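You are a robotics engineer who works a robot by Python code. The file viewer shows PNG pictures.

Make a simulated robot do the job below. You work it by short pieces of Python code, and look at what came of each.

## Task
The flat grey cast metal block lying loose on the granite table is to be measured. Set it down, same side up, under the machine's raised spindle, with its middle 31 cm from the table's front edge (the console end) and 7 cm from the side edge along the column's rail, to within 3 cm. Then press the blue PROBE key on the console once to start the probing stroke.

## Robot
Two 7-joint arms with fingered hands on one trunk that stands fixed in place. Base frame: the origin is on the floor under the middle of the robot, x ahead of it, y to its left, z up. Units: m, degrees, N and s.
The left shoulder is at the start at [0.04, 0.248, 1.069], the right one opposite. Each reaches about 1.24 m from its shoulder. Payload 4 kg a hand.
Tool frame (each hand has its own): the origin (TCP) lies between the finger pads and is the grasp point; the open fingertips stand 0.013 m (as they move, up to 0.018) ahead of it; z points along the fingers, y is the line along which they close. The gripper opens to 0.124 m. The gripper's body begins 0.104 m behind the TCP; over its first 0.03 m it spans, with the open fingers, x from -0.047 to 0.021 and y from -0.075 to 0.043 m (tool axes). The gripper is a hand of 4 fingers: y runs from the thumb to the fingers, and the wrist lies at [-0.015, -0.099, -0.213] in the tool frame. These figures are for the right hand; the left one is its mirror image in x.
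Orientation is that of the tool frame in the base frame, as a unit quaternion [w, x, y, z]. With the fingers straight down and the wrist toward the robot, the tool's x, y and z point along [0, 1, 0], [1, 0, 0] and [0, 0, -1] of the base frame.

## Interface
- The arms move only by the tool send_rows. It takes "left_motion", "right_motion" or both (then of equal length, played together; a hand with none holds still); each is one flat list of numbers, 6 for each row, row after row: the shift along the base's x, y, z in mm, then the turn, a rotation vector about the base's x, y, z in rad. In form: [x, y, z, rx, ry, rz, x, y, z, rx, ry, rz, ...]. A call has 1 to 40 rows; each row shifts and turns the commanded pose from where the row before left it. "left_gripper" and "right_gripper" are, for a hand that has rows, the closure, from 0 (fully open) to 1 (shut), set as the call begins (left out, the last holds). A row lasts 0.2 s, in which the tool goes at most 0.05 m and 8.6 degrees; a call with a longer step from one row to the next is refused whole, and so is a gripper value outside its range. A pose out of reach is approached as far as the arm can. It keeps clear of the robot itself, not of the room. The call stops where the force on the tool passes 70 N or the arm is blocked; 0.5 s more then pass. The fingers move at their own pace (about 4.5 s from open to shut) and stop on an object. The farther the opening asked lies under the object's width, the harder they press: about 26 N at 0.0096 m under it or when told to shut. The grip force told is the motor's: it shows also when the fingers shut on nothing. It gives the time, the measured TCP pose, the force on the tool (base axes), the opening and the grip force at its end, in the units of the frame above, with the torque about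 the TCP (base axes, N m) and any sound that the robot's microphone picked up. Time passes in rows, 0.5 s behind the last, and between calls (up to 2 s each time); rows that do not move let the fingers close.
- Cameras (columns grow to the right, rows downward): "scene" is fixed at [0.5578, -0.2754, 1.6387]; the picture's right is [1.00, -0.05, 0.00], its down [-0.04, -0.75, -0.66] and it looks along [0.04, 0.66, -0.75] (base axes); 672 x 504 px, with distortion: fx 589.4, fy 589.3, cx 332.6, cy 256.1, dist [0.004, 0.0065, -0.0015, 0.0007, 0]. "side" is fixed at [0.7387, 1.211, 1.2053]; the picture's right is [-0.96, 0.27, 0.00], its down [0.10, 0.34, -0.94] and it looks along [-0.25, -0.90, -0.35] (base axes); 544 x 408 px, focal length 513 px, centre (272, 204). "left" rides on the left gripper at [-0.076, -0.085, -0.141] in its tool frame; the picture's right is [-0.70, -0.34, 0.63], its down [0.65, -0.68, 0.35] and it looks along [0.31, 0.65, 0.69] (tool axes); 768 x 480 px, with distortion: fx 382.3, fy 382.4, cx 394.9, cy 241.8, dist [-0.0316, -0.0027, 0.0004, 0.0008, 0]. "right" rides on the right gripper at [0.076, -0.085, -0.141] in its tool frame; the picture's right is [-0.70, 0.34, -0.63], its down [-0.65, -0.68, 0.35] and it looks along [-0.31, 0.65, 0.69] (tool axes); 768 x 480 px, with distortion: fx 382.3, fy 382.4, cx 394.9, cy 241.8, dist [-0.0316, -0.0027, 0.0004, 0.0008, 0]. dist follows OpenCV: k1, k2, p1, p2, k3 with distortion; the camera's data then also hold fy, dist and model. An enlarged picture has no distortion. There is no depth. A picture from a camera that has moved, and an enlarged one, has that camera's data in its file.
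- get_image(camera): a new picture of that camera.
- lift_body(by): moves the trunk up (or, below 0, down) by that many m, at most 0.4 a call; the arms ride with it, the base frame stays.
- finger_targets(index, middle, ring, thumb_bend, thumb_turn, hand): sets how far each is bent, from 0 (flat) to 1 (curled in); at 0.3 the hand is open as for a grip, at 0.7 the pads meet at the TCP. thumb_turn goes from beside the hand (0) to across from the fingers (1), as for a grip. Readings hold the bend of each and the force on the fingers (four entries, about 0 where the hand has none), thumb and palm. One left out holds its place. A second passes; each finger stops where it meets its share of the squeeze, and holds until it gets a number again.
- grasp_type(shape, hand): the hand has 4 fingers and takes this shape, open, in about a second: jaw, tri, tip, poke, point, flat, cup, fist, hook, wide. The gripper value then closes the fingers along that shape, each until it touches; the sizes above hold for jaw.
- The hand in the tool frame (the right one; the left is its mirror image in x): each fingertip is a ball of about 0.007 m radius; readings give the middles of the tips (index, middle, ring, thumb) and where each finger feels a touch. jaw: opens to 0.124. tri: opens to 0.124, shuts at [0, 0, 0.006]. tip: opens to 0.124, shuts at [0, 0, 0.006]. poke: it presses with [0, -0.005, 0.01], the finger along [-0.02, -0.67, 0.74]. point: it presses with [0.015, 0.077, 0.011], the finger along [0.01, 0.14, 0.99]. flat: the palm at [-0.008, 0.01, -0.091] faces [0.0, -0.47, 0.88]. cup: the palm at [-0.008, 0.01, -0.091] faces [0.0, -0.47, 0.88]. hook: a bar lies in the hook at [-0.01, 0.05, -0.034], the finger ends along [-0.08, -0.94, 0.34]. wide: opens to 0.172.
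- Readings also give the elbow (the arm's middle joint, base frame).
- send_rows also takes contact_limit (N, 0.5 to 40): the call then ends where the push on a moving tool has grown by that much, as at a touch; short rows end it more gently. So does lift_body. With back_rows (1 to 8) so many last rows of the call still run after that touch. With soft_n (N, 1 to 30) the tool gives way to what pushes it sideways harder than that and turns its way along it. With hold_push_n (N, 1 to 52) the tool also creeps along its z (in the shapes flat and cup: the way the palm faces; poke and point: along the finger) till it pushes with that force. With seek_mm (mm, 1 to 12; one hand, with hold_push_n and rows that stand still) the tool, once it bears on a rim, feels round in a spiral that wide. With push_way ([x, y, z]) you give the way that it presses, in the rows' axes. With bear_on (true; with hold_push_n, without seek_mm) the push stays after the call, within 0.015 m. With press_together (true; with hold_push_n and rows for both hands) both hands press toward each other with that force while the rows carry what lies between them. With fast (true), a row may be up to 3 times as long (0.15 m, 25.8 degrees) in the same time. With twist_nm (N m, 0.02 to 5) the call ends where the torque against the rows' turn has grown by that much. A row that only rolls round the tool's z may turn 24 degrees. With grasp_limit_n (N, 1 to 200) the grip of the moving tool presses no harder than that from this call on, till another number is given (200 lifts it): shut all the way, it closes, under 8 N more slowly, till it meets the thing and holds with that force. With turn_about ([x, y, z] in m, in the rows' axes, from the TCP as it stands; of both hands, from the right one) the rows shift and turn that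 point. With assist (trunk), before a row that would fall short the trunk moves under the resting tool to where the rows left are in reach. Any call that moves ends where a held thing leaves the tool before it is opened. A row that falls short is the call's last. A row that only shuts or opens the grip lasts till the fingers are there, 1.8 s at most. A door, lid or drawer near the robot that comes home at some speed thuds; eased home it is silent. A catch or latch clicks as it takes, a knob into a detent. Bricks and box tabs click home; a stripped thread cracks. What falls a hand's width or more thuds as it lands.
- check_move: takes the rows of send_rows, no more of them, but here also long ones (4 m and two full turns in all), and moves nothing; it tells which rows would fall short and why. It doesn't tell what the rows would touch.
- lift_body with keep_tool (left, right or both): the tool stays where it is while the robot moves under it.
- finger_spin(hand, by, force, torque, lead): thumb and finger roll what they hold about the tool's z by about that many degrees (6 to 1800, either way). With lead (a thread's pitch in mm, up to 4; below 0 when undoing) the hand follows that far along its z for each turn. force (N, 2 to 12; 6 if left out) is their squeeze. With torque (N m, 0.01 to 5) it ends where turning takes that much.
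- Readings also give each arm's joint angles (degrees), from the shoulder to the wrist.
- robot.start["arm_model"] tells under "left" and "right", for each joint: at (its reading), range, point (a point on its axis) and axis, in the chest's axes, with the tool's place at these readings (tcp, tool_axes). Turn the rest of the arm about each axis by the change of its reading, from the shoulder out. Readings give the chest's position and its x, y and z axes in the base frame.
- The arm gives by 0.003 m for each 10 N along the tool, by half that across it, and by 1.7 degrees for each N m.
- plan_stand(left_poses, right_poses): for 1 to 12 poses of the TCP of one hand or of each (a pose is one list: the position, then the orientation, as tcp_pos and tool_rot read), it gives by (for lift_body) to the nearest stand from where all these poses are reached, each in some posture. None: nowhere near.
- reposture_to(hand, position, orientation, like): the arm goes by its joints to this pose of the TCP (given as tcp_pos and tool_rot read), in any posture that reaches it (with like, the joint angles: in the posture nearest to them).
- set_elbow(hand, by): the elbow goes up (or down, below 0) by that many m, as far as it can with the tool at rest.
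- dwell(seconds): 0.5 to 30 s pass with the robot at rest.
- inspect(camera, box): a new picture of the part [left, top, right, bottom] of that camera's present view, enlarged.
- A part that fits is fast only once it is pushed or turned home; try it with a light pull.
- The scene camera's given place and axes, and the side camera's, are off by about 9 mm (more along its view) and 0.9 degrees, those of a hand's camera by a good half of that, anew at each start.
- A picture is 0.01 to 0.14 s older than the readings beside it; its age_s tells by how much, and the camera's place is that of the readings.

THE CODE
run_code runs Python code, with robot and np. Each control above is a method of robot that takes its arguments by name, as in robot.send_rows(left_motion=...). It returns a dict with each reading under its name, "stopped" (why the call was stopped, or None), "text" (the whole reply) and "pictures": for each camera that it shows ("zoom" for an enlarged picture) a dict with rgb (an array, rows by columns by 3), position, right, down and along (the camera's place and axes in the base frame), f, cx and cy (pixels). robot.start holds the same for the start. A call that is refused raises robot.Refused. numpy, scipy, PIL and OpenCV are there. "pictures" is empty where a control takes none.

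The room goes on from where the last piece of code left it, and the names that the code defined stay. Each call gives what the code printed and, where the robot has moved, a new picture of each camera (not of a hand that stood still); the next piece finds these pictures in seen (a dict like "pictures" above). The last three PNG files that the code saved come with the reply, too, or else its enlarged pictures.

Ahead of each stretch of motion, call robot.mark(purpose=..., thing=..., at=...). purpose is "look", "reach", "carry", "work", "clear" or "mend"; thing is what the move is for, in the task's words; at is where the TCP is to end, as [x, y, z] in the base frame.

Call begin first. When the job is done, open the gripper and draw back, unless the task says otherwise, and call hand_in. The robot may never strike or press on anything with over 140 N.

Request:
begin()

```text
The code runs in /workdir/runs/start0.
time_s: 0.0
left_tcp_pos: [0.5808, 0.6665, 1.0643]
left_tool_rot: [-0.001, 0.707, 0.708, -0.001]
left_contact_force: [-0.6, 0.3, -1.2]
left_moment: [0.05, 0.0, -0.02]
left_width: 0.1234
left_finger_force: 0.1
left_shape: jaw
left_bend: [0.3, 0.3, 0.3, 0.3, 0.98]
left_finger forces: [0.0, 0.0, 0.0, 0.0, 0.0, 0.0]
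left_fingertips: [[-0.0087, 0.0693, 0.0054], [0.0091, 0.0687, 0.0042], [0.0261, 0.0697, -0.0002], [-0.0003, -0.0694, 0.0019]]
left_joint angles: [30.8, 75.9, 15.8, 107.9, 77.0, -94.7, 13.6]
left_elbow: [0.1145, 0.7568, 0.9724]
right_tcp_pos: [0.8729, 0.1086, 1.0269]
right_tool_rot: [0.0, 0.707, 0.707, -0.001]
right_contact_force: [0.5, 0.5, 0.2]
right_moment: [0.0, -0.03, -0.01]
right_width: 0.1237
right_finger_force: 0.0
right_shape: jaw
right_bend: [0.3, 0.3, 0.3, 0.3, 0.98]
right_finger forces: [0.0, 0.1, 0.0, 0.0, 0.0, 0.1]
right_fingertips: [[0.008, 0.0681, 0.0049], [-0.0087, 0.0685, 0.005], [-0.0265, 0.0703, -0.0002], [-0.0003, -0.0686, 0.0011]]
right_joint angles: [107.0, 13.0, -82.3, 78.5, -117.3, 85.2, -115.1]
right_elbow: [0.5477, -0.3287, 1.1496]
trunk travel left (down, up): [-0.232, 0.246]
chest position: [0.0054, 0.0048, 1.0725]
chest axes: [[0.9887, -0.0003, -0.1501], [-0.0004, 1.0, -0.0043], [0.1501, 0.0044, 0.9887]]
at 0 s; pictures: scene, right, left, side
```

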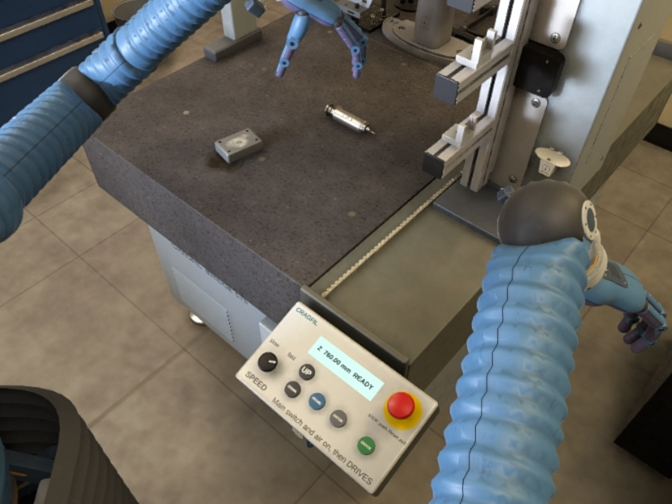

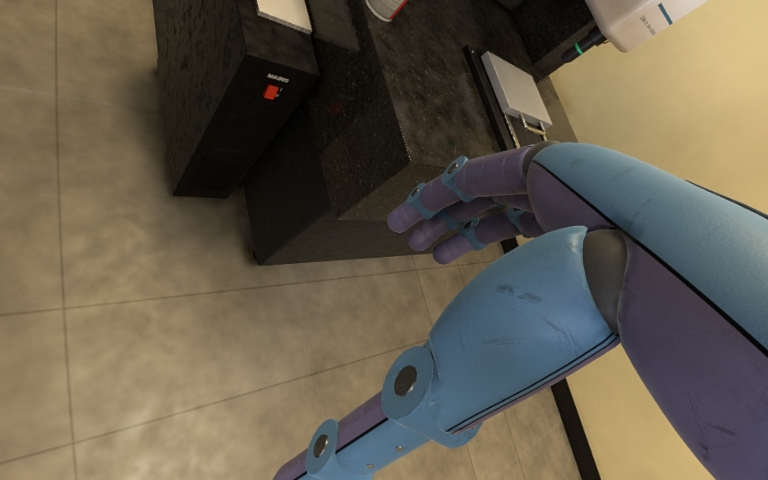

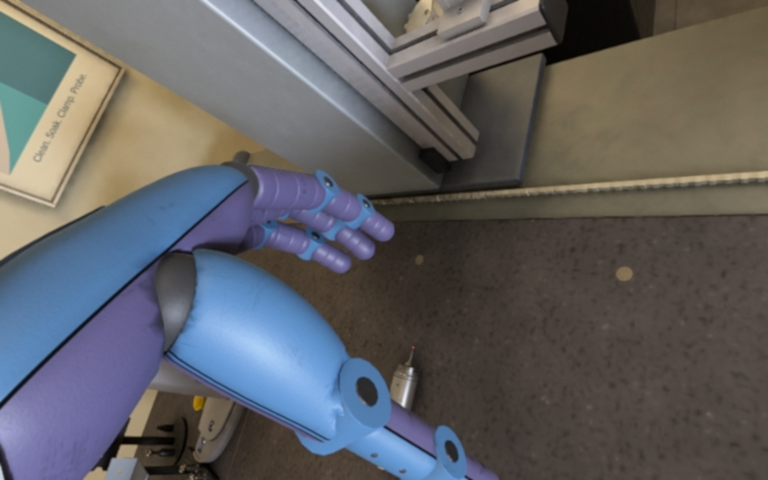

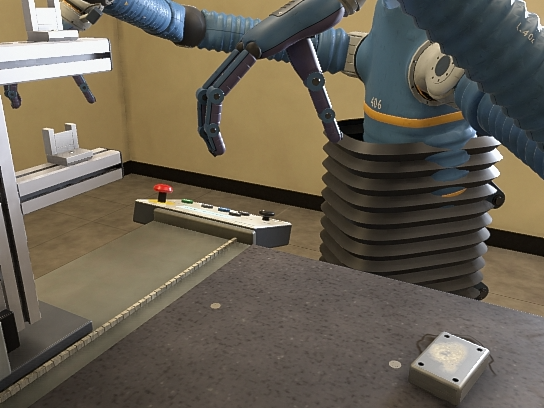

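```python
from PIL import Image
import cv2
S=robot.start
print(S.keys())
for k,v in S['pictures'].items():
    print(k,{a:b for a,b in v.items() if a!='rgb'})
print(S['arm_model'])
def save(p,name): Image.fromarray(p['rgb']).save(name)
z1=robot.inspect(camera='scene',box=[230,280,450,500])['pictures']['zoom']; save(z1,'z1.png')
z2=robot.inspect(camera='scene',box=[190,105,290,185])['pictures']['zoom']; save(z2,'z2.png')
z3=robot.inspect(camera='side',box=[390,310,520,408])['pictures']['zoom']; save(z3,'z3.png')
print({a:b for a,b in z1.items() if a!='rgb'},z1['rgb'].shape)
```

```text
dict_keys(['stopped', 'text', 'time_s', 'left_tcp_pos', 'left_tool_rot', 'left_contact_force', 'left_moment', 'left_width', 'left_finger_force', 'left_shape', 'left_bend', 'left_finger forces', 'left_fingertips', 'left_joint angles', 'left_elbow', 'right_tcp_pos', 'right_tool_rot', 'right_contact_force', 'right_moment', 'right_width', 'right_finger_force', 'right_shape', 'right_bend', 'right_finger forces', 'right_fingertips', 'right_joint angles', 'right_elbow', 'trunk travel left (down, up)', 'chest position', 'chest axes', 'pictures', 'arm_model'])
scene {'position': array([ 0.5578, -0.2754,  1.6387]), 'right': array([ 0.9986, -0.053 ,  0.    ]), 'down': array([-0.0397, -0.7488, -0.6616]), 'along': array([ 0.035 ,  0.6607, -0.7498]), 'f': 589.4, 'cx': 332.6, 'cy': 256.1, 'fy': 589.3, 'dist': array([ 0.004 ,  0.0065, -0.0015,  0.0007,  0.    ]), 'model': 'radial', 'age_s': 0.033}
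right {'position': array([0.7881, 0.185 , 1.1682]), 'right': array([ 0.3383, -0.6949,  0.6345]), 'down': array([-0.6811, -0.6461, -0.3444]), 'along': array([ 0.6493, -0.3157, -0.6919]), 'f': 382.3, 'cx': 394.9, 'cy': 241.8, 'fy': 382.4, 'dist': array([-0.0316, -0.0027,  0.0004,  0.0008,  0.    ]), 'model': 'radial', 'age_s': 0.029}
left {'position': array([0.4966, 0.5914, 1.207 ]), 'right': array([-0.3375, -0.697 , -0.6328]), 'down': array([-0.6827,  0.644 , -0.3453]), 'along': array([ 0.6482,  0.3155, -0.6931]), 'f': 382.3, 'cx': 394.9, 'cy': 241.8, 'fy': 382.4, 'dist': array([-0.0316, -0.0027,  0.0004,  0.0008,  0.    ]), 'model': 'radial', 'age_s': 0.035}
side {'position': array([0.7387, 1.211 , 1.2053]), 'right': array([-0.9625,  0.2714,  0.    ]), 'down': array([ 0.0961,  0.3407, -0.9352]), 'along': array([-0.2538, -0.9001, -0.354 ]), 'f': 512.6, 'cx': 272.0, 'cy': 204.0, 'age_s': 0.023}
{'left': {'at': [30.78, 75.91, 15.8, 107.94, 77.02, -94.72, 13.56], 'range': [[-66.0, 170.0], [-23.0, 147.0], [-147.0, 147.0], [2.0, 144.0], [-164.0, 164.0], [-115.0, 115.0], [-172.0, 172.0]], 'point': [[0.0342, 0.1581, 0.0021], [0.0341, 0.2434, 0.0025], [0.0536, 0.3949, -0.0294], [0.1243, 0.7506, -0.0774], [0.231, 0.7484, 0.039], [0.432, 0.6706, 0.2841], [0.4715, 0.671, 0.2458]], 'axis': [[0.0007, -1.0, -0.0043], [0.8565, -0.0017, 0.5161], [-0.125, -0.9709, 0.2043], [0.715, -0.2309, -0.6599], [-0.616, 0.2385, -0.7508], [-0.1617, -0.9711, -0.1758], [-0.7177, -0.0066, 0.6963]], 'slides': [False, False, False, False, False, False, False], 'tcp': [0.5628, 0.6573, 0.0886], 'tool_axes': [[-0.0017, 1.0, 0.0077], [0.9881, 0.0005, 0.1541], [0.1541, 0.0079, -0.988]]}, 'right': {'at': [106.99, 13.0, -82.3, 78.53, -117.34, 85.16, -115.15], 'range': [[-66.0, 170.0], [-23.0, 147.0], [-147.0, 147.0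], [2.0, 144.0], [-164.0, 164.0], [-115.0, 115.0], [-172.0, 172.0]], 'point': [[0.0344, -0.1674, 0.0007], [0.0345, -0.2527, 0.0003], [0.1796, -0.2879, 0.0453], [0.5246, -0.3347, 0.1576], [0.6111, -0.2115, 0.2051], [0.7267, 0.0825, 0.2873], [0.7661, 0.0828, 0.249]], 'axis': [[0.0007, -1.0, -0.0043], [0.2971, 0.0043, -0.9548], [0.9305, -0.2256, 0.2885], [-0.3231, -0.1347, 0.9367], [0.3541, 0.9007, 0.2517], [-0.6312, 0.4287, -0.6463], [0.7175, 0.0063, -0.6965]], 'slides': [False, False, False, False, False, False, False], 'tcp': [0.8573, 0.0992, 0.092], 'tool_axes': [[-0.0016, 1.0, 0.0074], [0.9881, 0.0004, 0.1538], [0.1538, 0.0075, -0.9881]]}}
{'position': array([ 0.5578, -0.2754,  1.6387]), 'right': array([ 0.9986, -0.053 ,  0.    ]), 'down': array([-0.0397, -0.7488, -0.6616]), 'along': array([ 0.035 ,  0.6607, -0.7498]), 'f': 1352.2, 'cx': 319.1, 'cy': -54.9, 'age_s': 0.033} (506, 672, 3)
at 0 s; pictures: z1.png, z2.png, z3.png
```

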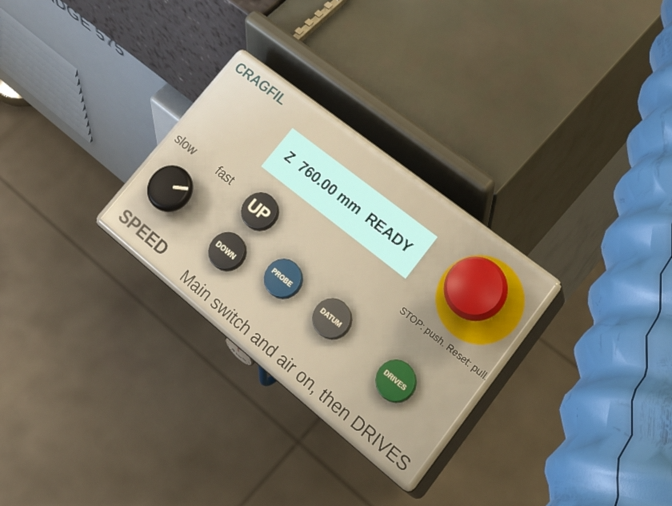

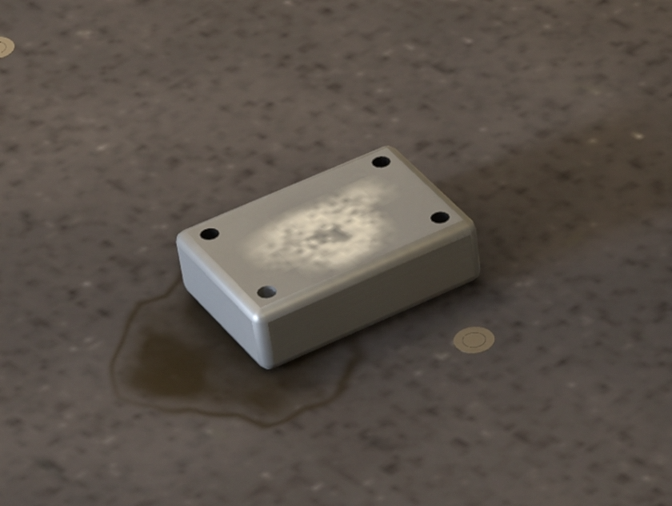

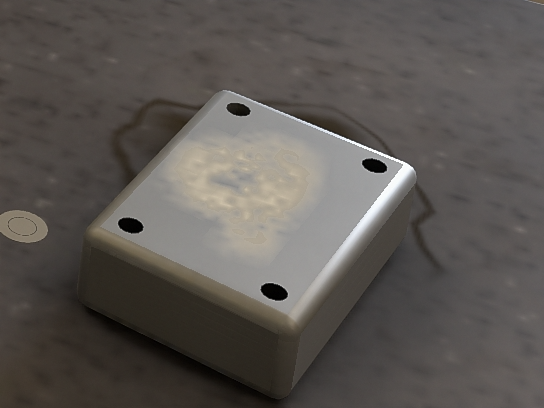

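```python
Z={'sc_con':z1,'sc_blk':z2,'sd_blk':z3}
def zoom(name,cam,box):
    p=robot.inspect(camera=cam,box=box)['pictures']['zoom']; Z[name]=p; save(p,name+'.png'); print(name,p['f'],p['cx'],p['cy'],p['rgb'].shape); return p
zoom('sd_con','side',[125,165,305,275])
zoom('sc_cor','scene',[260,190,420,320])
zoom('sc_top','scene',[250,0,530,210])
```

```text
sd_con 1549.2 444.3 155.6 (408, 544, 3)
sc_cor 2292.8 307.3 256.8 (506, 672, 3)
sc_top 1415.7 198.4 614.1 (506, 672, 3)
at 0 s; pictures: sd_con.png, sc_cor.png, sc_top.png
```

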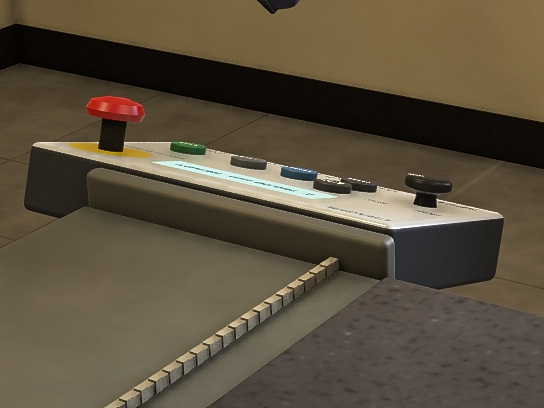

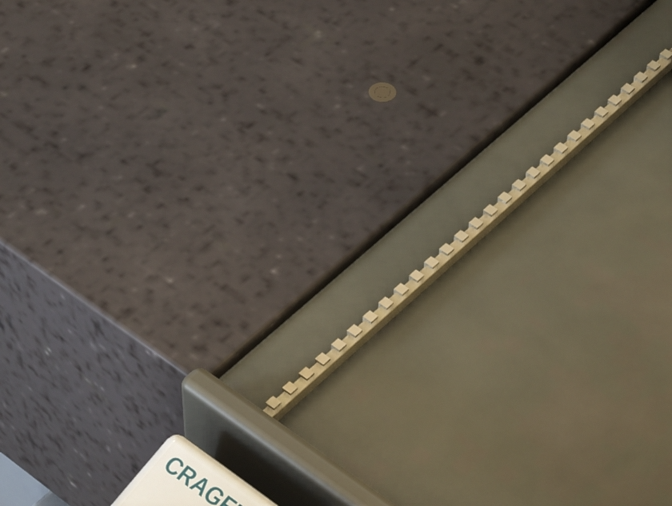

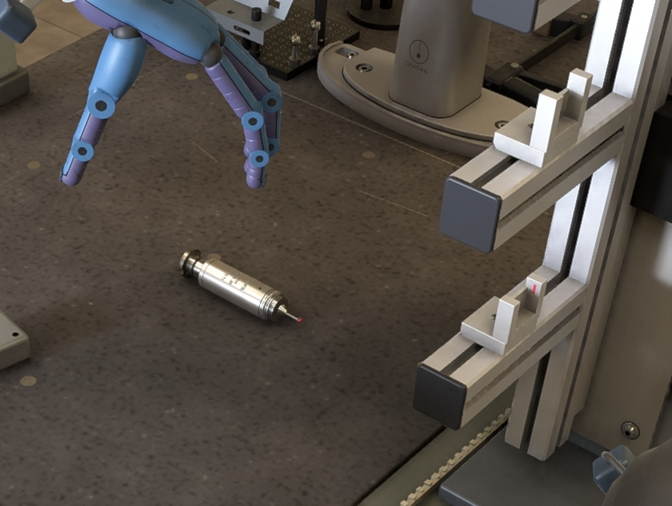

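```python
zoom('sc_lf','scene',[265,10,385,100])
zoom('sd_lf','side',[185,60,355,170])
zoom('sd_ins','side',[30,230,270,408])
```

```text
sc_lf 3304.6 378.8 1377.7 (506, 672, 3)
sd_lf 1640.3 278.4 488.8 (408, 544, 3)
sd_ins 1161.9 548.5 -54.4 (408, 544, 3)
at 0 s; pictures: sc_lf.png, sd_lf.png, sd_ins.png
```

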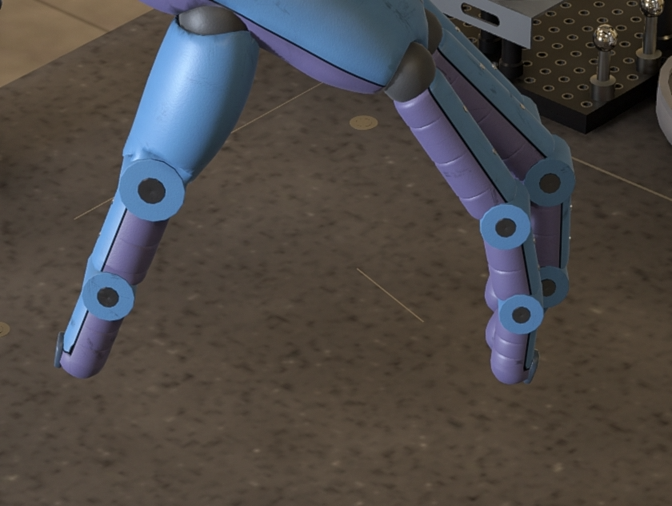

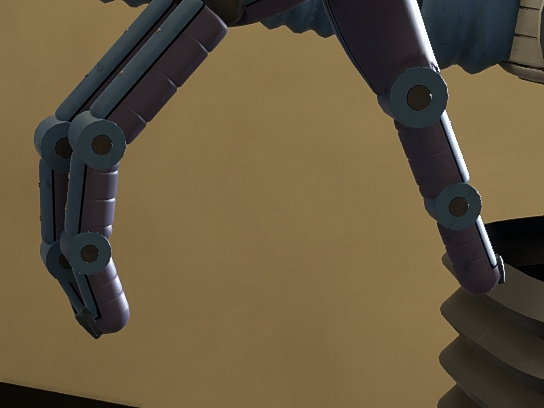

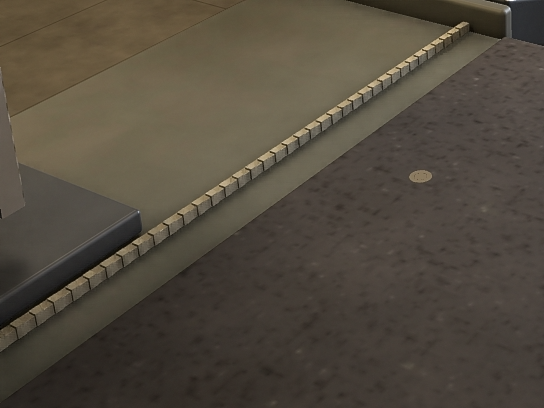

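```python
zoom('sc_rf','scene',[592,290,672,360])
zoom('sd_rf','side',[0,50,110,130])
zoom('l_tab','left',[360,180,768,440])
```

```text
sc_rf 4256.9 -1783.1 -245.6 (506, 672, 3)
sd_rf 2535.0 1345.2 767.8 (408, 544, 3)
l_tab 676.0 70.1 113.3 (480, 768, 3)
at 0 s; pictures: sc_rf.png, sd_rf.png, l_tab.png
```

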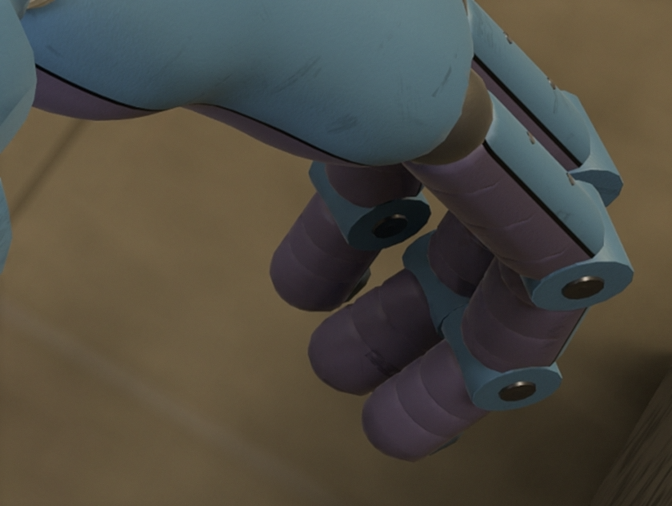

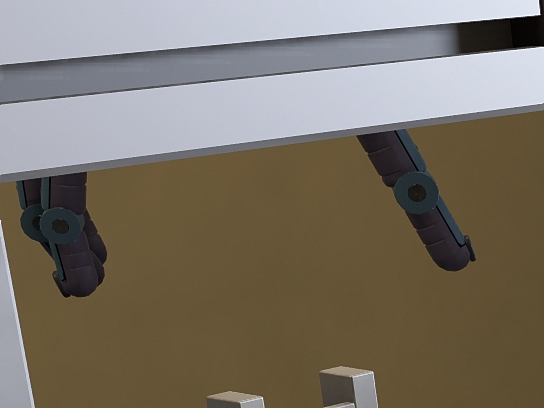

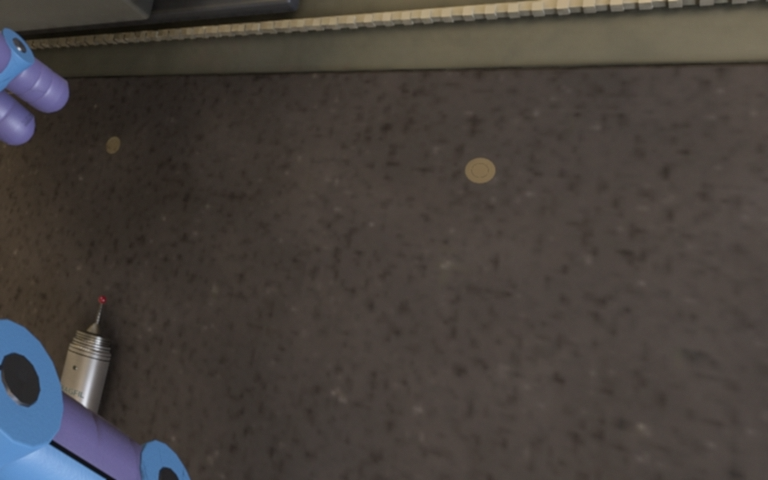

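```python
from scipy.spatial.transform import Rotation as R
from scipy.optimize import least_squares
np.set_printoptions(precision=4,suppress=True,linewidth=150)
def Q(q): return R.from_quat([q[1],q[2],q[3],q[0]])
def toq(r):
    q=r.as_quat(); return [q[3],q[0],q[1],q[2]]
def tips(S,h): return np.array(S[h+'_tcp_pos'])+Q(S[h+'_tool_rot']).apply(np.array(S[h+'_fingertips']))
LT,RT=tips(S,'left'),tips(S,'right')
def camof(n): return {'sc':'scene','sd':'side','l':'left','r':'right'}[n.split('_')[0]]
def cam(n,corr):
    p=Z[n]; M=np.array([p['right'],p['down'],p['along']]).T
    c=corr[camof(n)]
    return p['position']+M@c[:3], M@R.from_rotvec(c[3:]).as_matrix(), p
def proj(n,X,corr):
    o,M,p=cam(n,corr); v=(np.array(X)-o)@M
    return np.stack([p['f']*v[...,0]/v[...,2]+p['cx'],p['f']*v[...,1]/v[...,2]+p['cy']],-1)
def ray(n,uv,corr):
    o,M,p=cam(n,corr); d=M@np.array([(uv[0]-p['cx'])/p['f'],(uv[1]-p['cy'])/p['f'],1]); return o,d/np.linalg.norm(d)
def tri(obs,corr):
    A=np.zeros((3,3));b=np.zeros(3)
    for n,uv in obs:
        o,d=ray(n,uv,corr); P=np.eye(3)-np.outer(d,d); A+=P;b+=P@o
    return np.linalg.solve(A,b)
def onz(n,uv,z,corr):
    o,d=ray(n,uv,corr); return o+d*(z-o[2])/d[2]
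known=[(LT[3],'sc_lf',(82,358)),(LT[0],'sc_lf',(510,364)),(LT[3],'sd_lf',(480,276)),(LT[2],'sd_lf',(109,314)),
(RT[0],'sc_rf',(311,271)),(RT[1],'sc_rf',(350,352)),(RT[2],'sc_rf',(404,418)),(RT[3],'sd_rf',(451,252)),(RT[0],'sd_rf',(80,278)),
(LT[0],'l_tab',(48,92)),(LT[1],'l_tab',(14,124))]
pts={'A':[('sc_blk',(209,233)),('sd_blk',(374,165))],'B':[('sc_blk',(381,161)),('sd_blk',(274,291))],
'C':[('sc_blk',(439,217)),('sd_blk',(130,225))],'D':[('sc_blk',(266,292)),('sd_blk',(238,109))],
'i1':[('sc_blk',(474,340)),('sd_blk',(22,226))],'i2':[('sc_cor',(382,92)),('sd_ins',(420,176)),('l_tab',(480,170))],
'ruby':[('sc_top',(300,320)),('l_tab',(102,299))],
'probe':[('sc_con',(282,278)),('sd_con',(298,169))],'green':[('sc_con',(395,380)),('sd_con',(187,144))],'datum':[('sc_con',(331,317)),('sd_con',(248,158))],
'red':[('sc_con',(476,285)),('sd_con',(115,100))],'speed':[('sc_con',(169,187)),('sd_con',(428,178))],
'up':[('sc_con',(259,210)),('sd_con',(332,181))]}
zero={k:np.zeros(6) for k in ['scene','side','left','right']}
for X,n,uv in known: print(n,proj(n,X,zero)-uv)
for k,o in pts.items(): print(k,tri(o,zero))
def fit():
    names=list(pts); cams=['scene','side','left','right']
    def un(x):
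        return {c:x[6*i:6*i+6] for i,c in enumerate(cams)},{k:x[24+3*i:27+3*i] for i,k in enumerate(names)}
    def res(x):
        c,P=un(x); r=[]
        for k in cams:
            s=1 if k in('scene','side') else .55
            r+=list(c[k][:3]/(s*np.array([.005,.005,.008])))+list(c[k][3:]/(s*np.radians(.55)))
        for X,n,uv in known:
            d=np.linalg.norm(X-Z[n]['position']); r+=list((proj(n,X,c)-uv)/Z[n]['f']*d/.0012)
        for k in names:
            for n,uv in pts[k]:
                d=np.linalg.norm(P[k]-Z[n]['position']); r+=list((proj(n,P[k],c)-uv)/Z[n]['f']*d/.0007)
        r+=[(P['i1'][2]-P['i2'][2])/.0005]+[(P[a][2]-P['A'][2])/.0005 for a in 'BCD']
        return np.array(r)
    x0=np.concatenate([np.zeros(24)]+[tri(pts[k],zero) for k in names])
    s=least_squares(res,x0,x_scale=.01); print('cost',s.cost,len(s.fun),np.abs(s.fun).max())
    return un(s.x)
corr,P=fit()
for k,v in corr.items(): print(k,v[:3],np.degrees(v[3:]))
for k,v in P.items(): print(k,v)
```

```text
sc_lf [-5.4003  8.5768]
sc_lf [ 2.5914 14.8945]
sd_lf [-7.3533  9.9533]
sd_lf [-0.2805 12.8357]
sc_rf [ 2.137  58.8547]
sc_rf [ 2.4324 60.3085]
sc_rf [12.0048 67.6796]
sd_rf [10.3124 24.0947]
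sd_rf [16.9943 28.0615]
l_tab [  9.0422 -11.2825]
l_tab [ 4.8175 -8.5879]
A [0.3642 0.7889 0.828 ]
B [0.4227 0.8272 0.8277]
C [0.4446 0.7933 0.8279]
D [0.3861 0.755  0.828 ]
i1 [0.4554 0.7568 0.8022]
i2 [0.6409 0.5714 0.8039]
ruby [0.7102 0.8113 0.818 ]
probe [0.5555 0.1662 0.7953]
green [0.6266 0.09   0.7949]
datum [0.5873 0.1355 0.796 ]
red [0.6797 0.1274 0.8473]
speed [0.4769 0.2358 0.806 ]
up [0.5408 0.2154 0.8031]
cost 7.458214344280983 104 1.1661213840303775
scene [-0.0026  0.0043 -0.0091] [-0.1301 -0.0133  0.4862]
side [-0.0031  0.0009  0.0093] [-0.2126  0.2829 -0.469 ]
left [ 0.0019 -0.0025 -0.0015] [ 0.1748  0.085  -0.005 ]
right [ 0.  0. -0.] [-0. -0.  0.]
A [0.3624 0.7849 0.826 ]
B [0.4212 0.8232 0.8259]
C [0.443  0.7894 0.8258]
D [0.3842 0.7512 0.826 ]
i1 [0.4533 0.753  0.7995]
i2 [0.6399 0.5671 0.7994]
ruby [0.7116 0.8076 0.8143]
probe [0.5507 0.1613 0.7868]
green [0.6219 0.0843 0.785 ]
datum [0.5826 0.1303 0.7869]
red [0.676  0.1222 0.8376]
speed [0.4722 0.2317 0.799 ]
up [0.5362 0.211  0.7952]
at 0 s; pictures: none, as the robot has not moved
```

```python
zt=0.7995
side_pts=[onz('sd_ins',uv,zt,corr) for uv in [(505,37),(0,402)]]+[onz('sd_con',uv,zt,corr) for uv in [(384,279),(207,407)]]+[onz('l_tab',uv,zt,corr) for uv in [(70,77),(767,64)]]+[onz('sc_cor',uv,zt,corr) for uv in [(215,372),(652,0)]]
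print(np.array(side_pts))
front=[onz('sd_con',uv,zt,corr) for uv in [(392,279),(543,321)]]+[onz('sc_cor',uv,zt,corr) for uv in [(0,240),(183,374)]]
print(np.array(front))
zoom('sc_all','scene',[0,0,672,504]); zoom('sd_all','side',[0,0,544,408]); zoom('l_all','left',[0,0,768,480])
def rect(n,z,x0,x1,y0,y1,res=0.001):
    xs=np.arange(x0,x1,res); ys=np.arange(y1,y0,-res)
    X,Y=np.meshgrid(xs,ys); uv=proj(n,np.stack([X,Y,np.full_like(X,z)],-1),corr).astype(np.float32)
    im=cv2.remap(Z[n]['rgb'],uv[...,0],uv[...,1],cv2.INTER_CUBIC)
    for gx in np.arange(np.ceil(x0*10)/10,x1,.1):
        c=int(round((gx-x0)/res)); cv2.line(im,(c,0),(c,im.shape[0]),(0,160,0),1); cv2.putText(im,'%.1f'%gx,(c+2,12),0,.4,(255,255,0))
    for gy in np.arange(np.ceil(y0*10)/10,y1,.1):
        c=int(round((y1-gy)/res)); cv2.line(im,(0,c),(im.shape[1],c),(0,160,0),1); cv2.putText(im,'%.1f'%gy,(2,c-2),0,.4,(255,255,0))
    return im
Image.fromarray(rect('sc_all',zt,0.1,1.1,0.2,1.2)).save('r1.png')
Image.fromarray(rect('sd_all',zt,0.1,1.1,0.2,1.2)).save('r2.png')
zoom('sc_front','scene',[70,110,320,310])
```

```text
[[0.5389 0.3819 0.7995]
 [0.8667 0.7113 0.7995]
 [0.5408 0.3837 0.7995]
 [0.6635 0.5071 0.7995]
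 [0.9123 0.7563 0.7995]
 [0.6052 0.4476 0.7995]
 [0.5462 0.3861 0.7995]
 [0.7911 0.6281 0.7995]]
[[0.5362 0.3849 0.7995]
 [0.4666 0.4602 0.7995]
 [0.4431 0.4759 0.7995]
 [0.5312 0.3859 0.7995]]
sc_all 590.6 332.9 256.1 (506, 672, 3)
sd_all 512.6 272.0 204.0 (408, 544, 3)
l_all 358.7 397.3 242.2 (480, 768, 3)
sc_front 1490.2 683.8 368.8 (506, 672, 3)
at 0 s; pictures: r1.png, r2.png, sc_front.png
```

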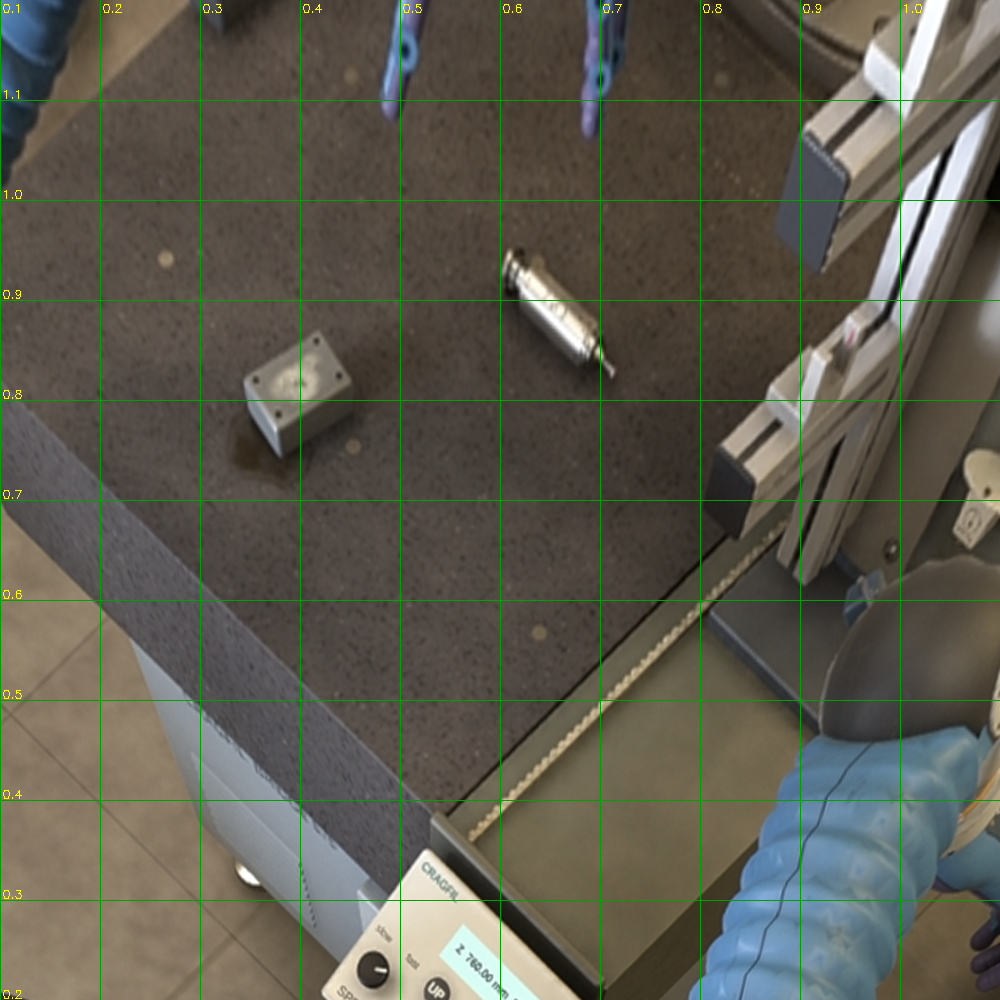

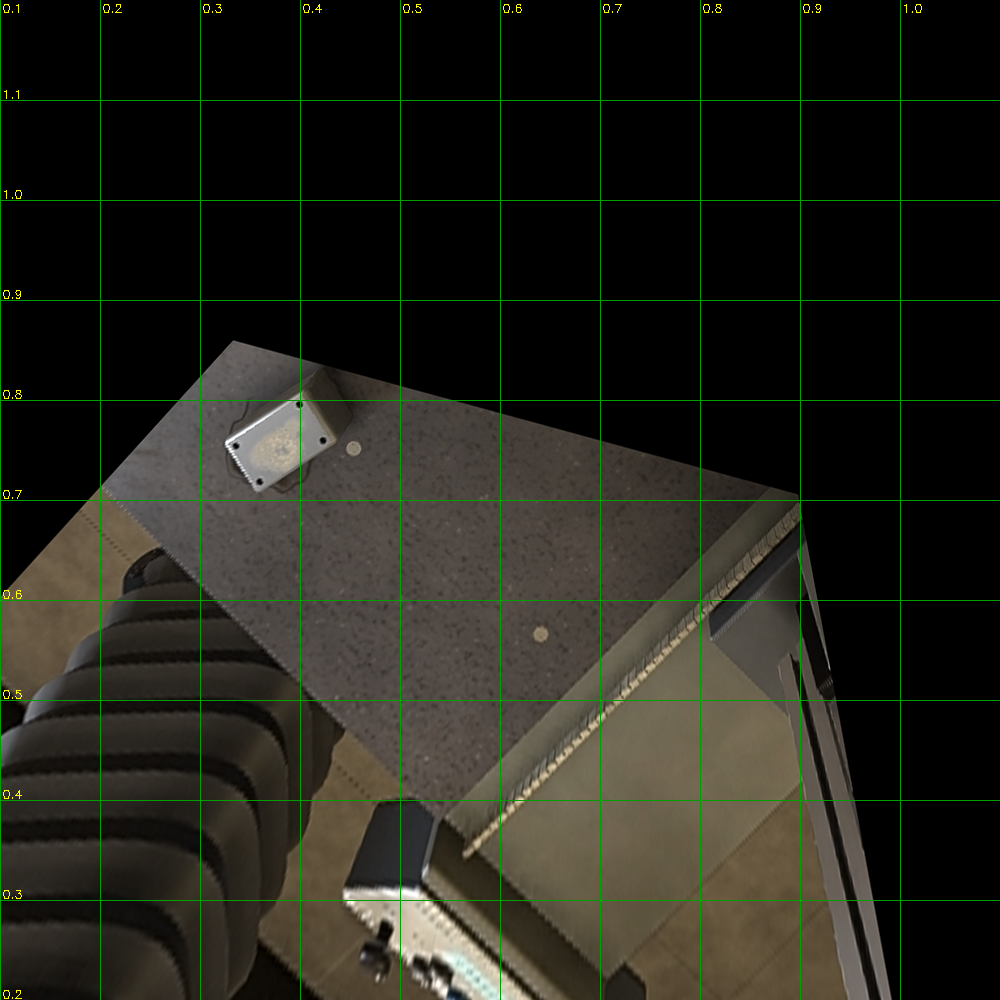

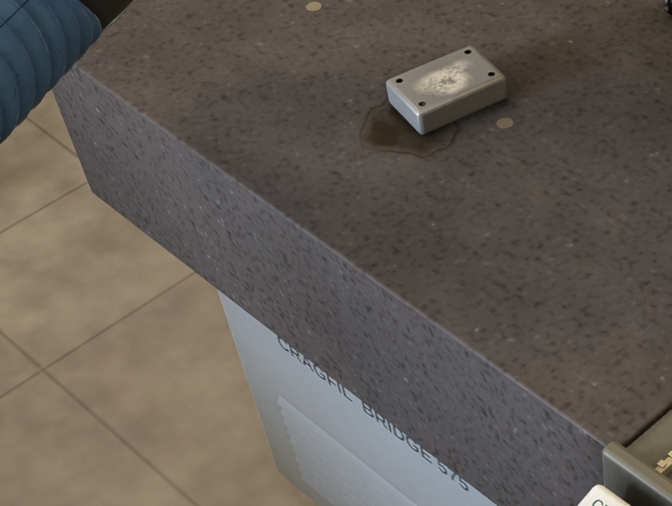

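```python
print([onz('sc_front',uv,zt,corr) for uv in [(72,66),(603,443),(300,227)]])
C0=np.array([0.538,0.380,zt]); U=np.array([1,1,0])/2**.5; V=np.array([-1,1,0])/2**.5
def tab(X): return np.array([(X-C0)@U,(X-C0)@V,X[2]])
target=C0+.31*U+.07*V; print('target',target, tab(P['i1']),tab(P['i2']))
ctr=np.mean([P[k] for k in 'ABCD'],0); print(ctr)
a=(P['B']-P['A']+P['C']-P['D']); ang=np.degrees(np.arctan2(a[1],a[0])); print(ang)
e1=np.array([np.cos(np.radians(ang)),np.sin(np.radians(ang)),0]); e2=np.array([-e1[1],e1[0],0])
for n,uv in [('sc_blk',(268,369)),('sc_blk',(480,277)),('sc_blk',(184,287)),('sd_blk',(284,399)),('sd_blk',(80,305))]:
    X=onz(n,uv,zt,corr)-ctr; print(n,X@e1,X@e2)
for nm,o in {'low arm':[('sc_top',(418,364)),('sd_all',(121,151))],'up arm':[('sc_top',(447,176)),('sd_all',(109,39))]}.items():
    X=tri(o,corr); print(nm,X,tab(X),[proj(n,X,corr)-uv for n,uv in o])
R0=Q([0,.70711,.70711,0])
def down(yaw): return R.from_euler('z',yaw,degrees=True)*R0
def seg(p0,r0,p1,r1): return list((np.array(p1)-p0)*1000)+list((r1*r0.inv()).as_rotvec())
p0=np.array(S['left_tcp_pos']); r0=Q(S['left_tool_rot'])
for yaw,y2 in [(ang-90,ang-90),(ang-90,-30),(ang,ang),(ang+90,ang+90)]:
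    W=[(p0,r0),([ctr[0],ctr[1],.9],down(yaw)),([ctr[0],ctr[1],.822],down(yaw)),([ctr[0],ctr[1],.87],down(yaw)),([target[0],target[1],.87],down(y2)),([target[0],target[1],.822],down(y2))]
    rows=sum([seg(np.array(W[i][0]),W[i][1],W[i+1][0],W[i+1][1]) for i in range(len(W)-1)],[])
    print(yaw,y2,robot.check_move(left_motion=rows)['text'])
```

```text
[array([0.0537, 0.8615, 0.7995]), array([0.5312, 0.3877, 0.7995]), array([0.2874, 0.6306, 0.7995])]
target [0.7077 0.6487 0.7995] [0.2038 0.3236 0.7995] [0.2044 0.0603 0.7994]
[0.4027 0.7872 0.8259]
33.0318196309726
sc_blk -0.04218867113098343 -0.026341255117573657
sc_blk 0.04423509030564796 -0.02745096462009114
sc_blk -0.043589158873429824 0.03127672913702113
sd_blk 0.04065307424115465 0.028875795182660775
sd_blk 0.0432526995282682 -0.02783775735899057
low arm [0.7504 0.4877 1.0153] [ 0.2263 -0.0741  1.0153] [array([ 0.1897, -0.1342]), array([0.1231, 0.0344])]
up arm [0.7518 0.4875 1.1622] [ 0.2272 -0.0752  1.1622] [array([-0.2156, -0.0371]), array([-0.082 , -0.0149])]
-56.9681803690274 -56.9681803690274 every row is in reach
left fingertips at the last pose, as now bent (base frame): [[0.738, 0.586, 0.82], [0.752, 0.595, 0.82], [0.767, 0.603, 0.825], [0.669, 0.706, 0.824]]
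-56.9681803690274 -30 every row is in reach
left fingertips at the last pose, as now bent (base frame): [[0.762, 0.606, 0.82], [0.771, 0.621, 0.82], [0.78, 0.635, 0.825], [0.647, 0.682, 0.824]]
33.0318196309726 33.0318196309726 every row is in reach
left fingertips at the last pose, as now bent (base frame): [[0.769, 0.679, 0.82], [0.76, 0.693, 0.82], [0.751, 0.708, 0.825], [0.649, 0.61, 0.824]]
123.03181963097259 123.03181963097259 left hand would fall short: row 1, 2, 3, 4 (row 1: joint 1, 6 at its end (1 is at the shoulder); short by 0.047 m and 22.0 degrees; another posture of the arm reaches the last pose; with assist the robot looks for a place from which the rows are in reach)
left fingertips at the last pose, as now bent (base frame): [[0.676, 0.71, 0.82], [0.662, 0.701, 0.82], [0.647, 0.692, 0.825], [0.744, 0.59, 0.824]]
at 0 s; pictures: scene, side
```

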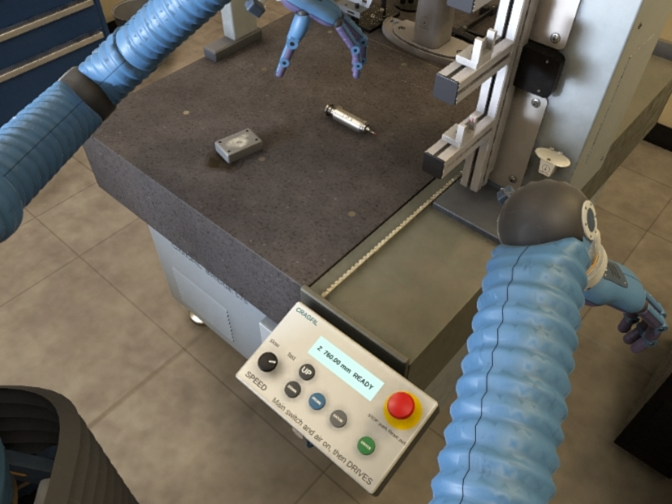

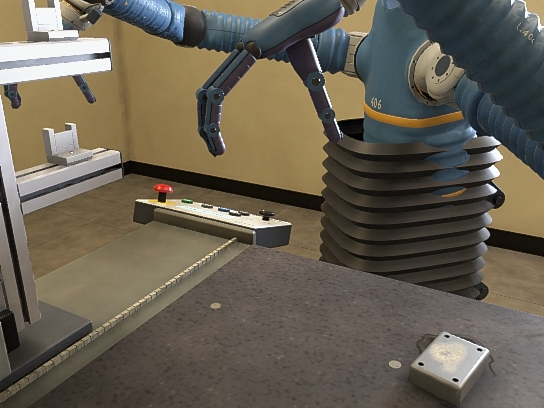

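```python
AM=S['arm_model']
def fk(h,q,St=S):
    m=AM[h]; T=np.eye(4); Ps=[]
    for i in range(7):
        p=np.array(m['point'][i]); a=np.array(m['axis'][i]); a=a/np.linalg.norm(a)
        Ps.append(T[:3,:3]@p+T[:3,3])
        r=R.from_rotvec(a*np.radians(q[i]-m['at'][i])).as_matrix(); A=np.eye(4); A[:3,:3]=r; A[:3,3]=p-r@p; T=T@A
    Cx=np.array(St['chest axes']).T; c=np.array(St['chest position'])
    return c+Cx@(T[:3,:3]@m['tcp']+T[:3,3]), R.from_matrix(Cx@T[:3,:3]@np.array(m['tool_axes']).T), c+np.array(Ps)@Cx.T
def ik(h,q,p,r,St=S,it=8):
    q=np.array(q,float); rg=np.array(AM[h]['range'])
    for _ in range(it):
        p0,r0,_p=fk(h,q,St); e=np.r_[p-p0,(r*r0.inv()).as_rotvec()]
        if np.abs(e).max()<1e-4: break
        J=[]
        for i in range(7):
            d=q.copy(); d[i]+=.1; p1,r1,_p=fk(h,d,St); J.append(np.r_[p1-p0,(r1*r0.inv()).as_rotvec()]/.1)
        q=np.clip(q+np.linalg.pinv(np.array(J).T)@e,rg[:,0],rg[:,1])
    return q
print(fk('left',S['left_joint angles']))
def sim(h,W,St=S):
    q=St[h+'_joint angles']
    for i in range(len(W)-1):
        for t in np.linspace(0,1,9)[1:]:
            p=np.array(W[i][0])*(1-t)+np.array(W[i+1][0])*t; r=R.from_rotvec((W[i+1][1]*W[i][1].inv()).as_rotvec()*t)*W[i][1]
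            q=ik(h,q,p,r,St)
        f=fk(h,q,St); print(q.round(0),'elbow',f[2][3],'wrist',f[2][5],'err',np.linalg.norm(f[0]-p).round(4))
yaw=ang-90
W=[(p0,r0),([ctr[0],ctr[1],.9],down(yaw)),([ctr[0],ctr[1],.822],down(yaw)),([ctr[0],ctr[1],.87],down(yaw)),([target[0],target[1],.87],down(-45)),([target[0],target[1],.822],down(-45))]
sim('left',W)
```

```text
(array([0.5751, 0.6626, 1.0729]), Rotation.from_matrix(array([[-0.0021,  1.    ,  0.0047],
                            [ 1.    ,  0.0021,  0.0027],
                            [ 0.0027,  0.0047, -1.    ]])), array([[0.0395, 0.1629, 1.0688],
       [0.0394, 0.2482, 1.0688],
       [0.0538, 0.3995, 1.0337],
       [0.1164, 0.755 , 0.974 ],
       [0.2394, 0.7534, 1.0731],
       [0.4749, 0.6768, 1.2857],
       [0.5083, 0.6771, 1.2419]]))
[  -1.   58.   53.   98.   97. -115.  -56.] elbow [0.0215 0.7055 0.8193] wrist [0.3613 0.8784 1.1133] err 0.002
[  -4.   53.   51.   99.   92. -112.  -62.] elbow [0.0023 0.6818 0.7818] wrist [0.3613 0.8784 1.0353] err 0.0001
[  -2.   56.   53.   99.   95. -114.  -58.] elbow [0.0136 0.6966 0.8042] wrist [0.3613 0.8784 1.0832] err 0.0
[ 43.  61.  -7.  87.  87. -89. -38.] elbow [0.2123 0.7027 0.8808] wrist [0.6482 0.7294 1.0833] err 0.0
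[ 38.  61.  -6.  87.  86. -85. -40.] elbow [0.1995 0.6998 0.8634] wrist [0.6482 0.7294 1.0352] err 0.0
at 0 s; pictures: none, as the robot has not moved
```

```python
for dz in [.1,.15,.2]:
    St=dict(S); St['chest position']=list(np.array(S['chest position'])+[0,0,dz])
    print(dz); sim('left',[(p0+[0,0,dz],r0)]+W+[([.55,.45,.95],down(-20)),([.55,.16,.80],down(0))],St)
print(robot.plan_stand(left_poses=[list(w[0])+toq(w[1]) for w in W[1:]])['text'])
# console plane
cc={'bl':[('sc_con',(243,50)),('sd_con',(396,229))],'fl':[('sc_con',(98,217)),('sd_con',(502,213))],'br':[('sc_con',(559,281)),('sd_con',(34,143))]}
CP={k:tri(o,corr) for k,o in cc.items()}
for k in CP: print(k,CP[k],tab(CP[k]),[proj(n,CP[k],corr)-uv for n,uv in cc[k]])
nrm=np.cross(CP['fl']-CP['bl'],CP['br']-CP['bl']); nrm/=np.linalg.norm(nrm); print(nrm,np.degrees(np.arccos(nrm[2])))
for k in ['probe','green','datum','up','speed','red']: print(k,tab(P[k]),(P[k]-CP['bl'])@nrm)
```

```text
0.1
[ 18.  66.  24. 111.  68. -93.  10.] elbow [0.1068 0.7296 0.9804] wrist [0.4823 0.6814 1.2778] err 0.0
[  -4.   52.   51.   98.   91. -112.  -63.] elbow [-0.0012  0.6742  0.871 ] wrist [0.3613 0.8784 1.1133] err 0.0
[  -6.   48.   48.   97.   86. -108.  -69.] elbow [-0.0168  0.6509  0.8426] wrist [0.3613 0.8784 1.0352] err 0.0001
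[  -5.   50.   50.   98.   89. -110.  -66.] elbow [-0.0076  0.665   0.8593] wrist [0.3613 0.8784 1.0832] err 0.0
[ 34.  51.   4.  86.  77. -91. -44.] elbow [0.2117 0.6563 0.894 ] wrist [0.6483 0.7294 1.0832] err 0.0
[ 31.  50.   4.  85.  76. -88. -47.] elbow [0.2011 0.6483 0.8763] wrist [0.6482 0.7294 1.0352] err 0.0
[ 18.  51.  14. 130.  63. -94.   8.] elbow [0.1256 0.6579 0.8582] wrist [0.462  0.498  1.1632] err 0.0
[  26.   29.  -29.  136.   14. -103.   42.] elbow [0.2076 0.4839 0.7353] wrist [0.4509 0.1751 1.0132] err 0.0
0.15
[ 14.  62.  26. 112.  65. -91.   8.] elbow [0.0947 0.7154 0.9943] wrist [0.4823 0.6814 1.2778] err 0.0
[  -8.   51.   49.   97.   90. -107.  -67.] elbow [-0.0241  0.6678  0.9161] wrist [0.3613 0.8784 1.1133] err 0.0
[  -9.   47.   46.   95.   86. -102.  -73.] elbow [-0.0356  0.6469  0.8914] wrist [0.3613 0.8784 1.0352] err 0.0001
[  -8.   49.   48.   97.   88. -105.  -69.] elbow [-0.0291  0.6595  0.906 ] wrist [0.3613 0.8784 1.0832] err 0.0
[ 31.  50.   4.  85.  76. -87. -47.] elbow [0.2005 0.6483 0.926 ] wrist [0.6483 0.7294 1.0832] err 0.0
[ 29.  48.   4.  83.  75. -85. -50.] elbow [0.1924 0.6391 0.9096] wrist [0.6483 0.7294 1.0352] err 0.0
[ 12.  49.  14. 129.  60. -91.   5.] elbow [0.0978 0.6435 0.884 ] wrist [0.462  0.498  1.1632] err 0.0
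[ 19.  26. -27. 133.   8. -98.  37.] elbow [0.158  0.4581 0.7566] wrist [0.4509 0.1751 1.0132] err 0.0
0.2
[ 10.  59.  26. 112.  62. -89.   6.] elbow [0.0806 0.7006 1.013 ] wrist [0.4823 0.6814 1.2778] err 0.0
[ -11.   50.   47.   96.   90. -101.  -71.] elbow [-0.0427  0.6632  0.9641] wrist [0.3613 0.8784 1.1133] err 0.0
[-11.  47.  42.  92.  86. -97. -76.] elbow [-0.049   0.6445  0.9418] wrist [0.3613 0.8784 1.0352] err 0.0001
[ -11.   49.   45.   95.   88. -100.  -73.] elbow [-0.0459  0.6558  0.9552] wrist [0.3613 0.8784 1.0832] err 0.0
[ 29.  49.   3.  83.  75. -84. -50.] elbow [0.1917 0.6395 0.9599] wrist [0.6483 0.7294 1.0832] err 0.0
[ 27.  47.   3.  81.  74. -81. -53.] elbow [0.1862 0.6292 0.9447] wrist [0.6483 0.7294 1.0352] err 0.0
[  8.  46.  13. 128.  56. -87.   2.] elbow [0.0715 0.6285 0.9138] wrist [0.462  0.498  1.1632] err 0.0
[ 13.  22. -24. 130.   4. -92.  32.] elbow [0.1111 0.4285 0.7849] wrist [0.4509 0.1751 1.0132] err 0.0
by: 0.0
bl [0.5258 0.3418 0.8122] [-0.0357 -0.0183  0.8122] [array([-3.8552, -0.7787]), array([-4.6445,  0.8507])]
fl [0.4168 0.2301 0.7657] [-0.1917 -0.0204  0.7657] [array([-0.9098, -0.2841]), array([-0.8303,  0.2327])]
br [0.7351 0.1335 0.8141] [-0.0349 -0.3137  0.8141] [array([-0.5138, -0.0042]), array([-0.5103, -0.0236])]
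[-0.206  -0.1982  0.9583] 16.608178216385912
probe [-0.1456 -0.1636  0.7868] 0.006288628238175892
green [-0.1497 -0.2684  0.785 ] 0.005130992097457482
datum [-0.145  -0.2081  0.7869] 0.005956588688218456
up [-0.1207 -0.1182  0.7952] 0.0074548865018423454
speed [-0.1514 -0.0584  0.799 ] 0.020191727532801827
red [-0.0847 -0.2799  0.8376] 0.03689328532655487
at 0 s; pictures: scene, side
```

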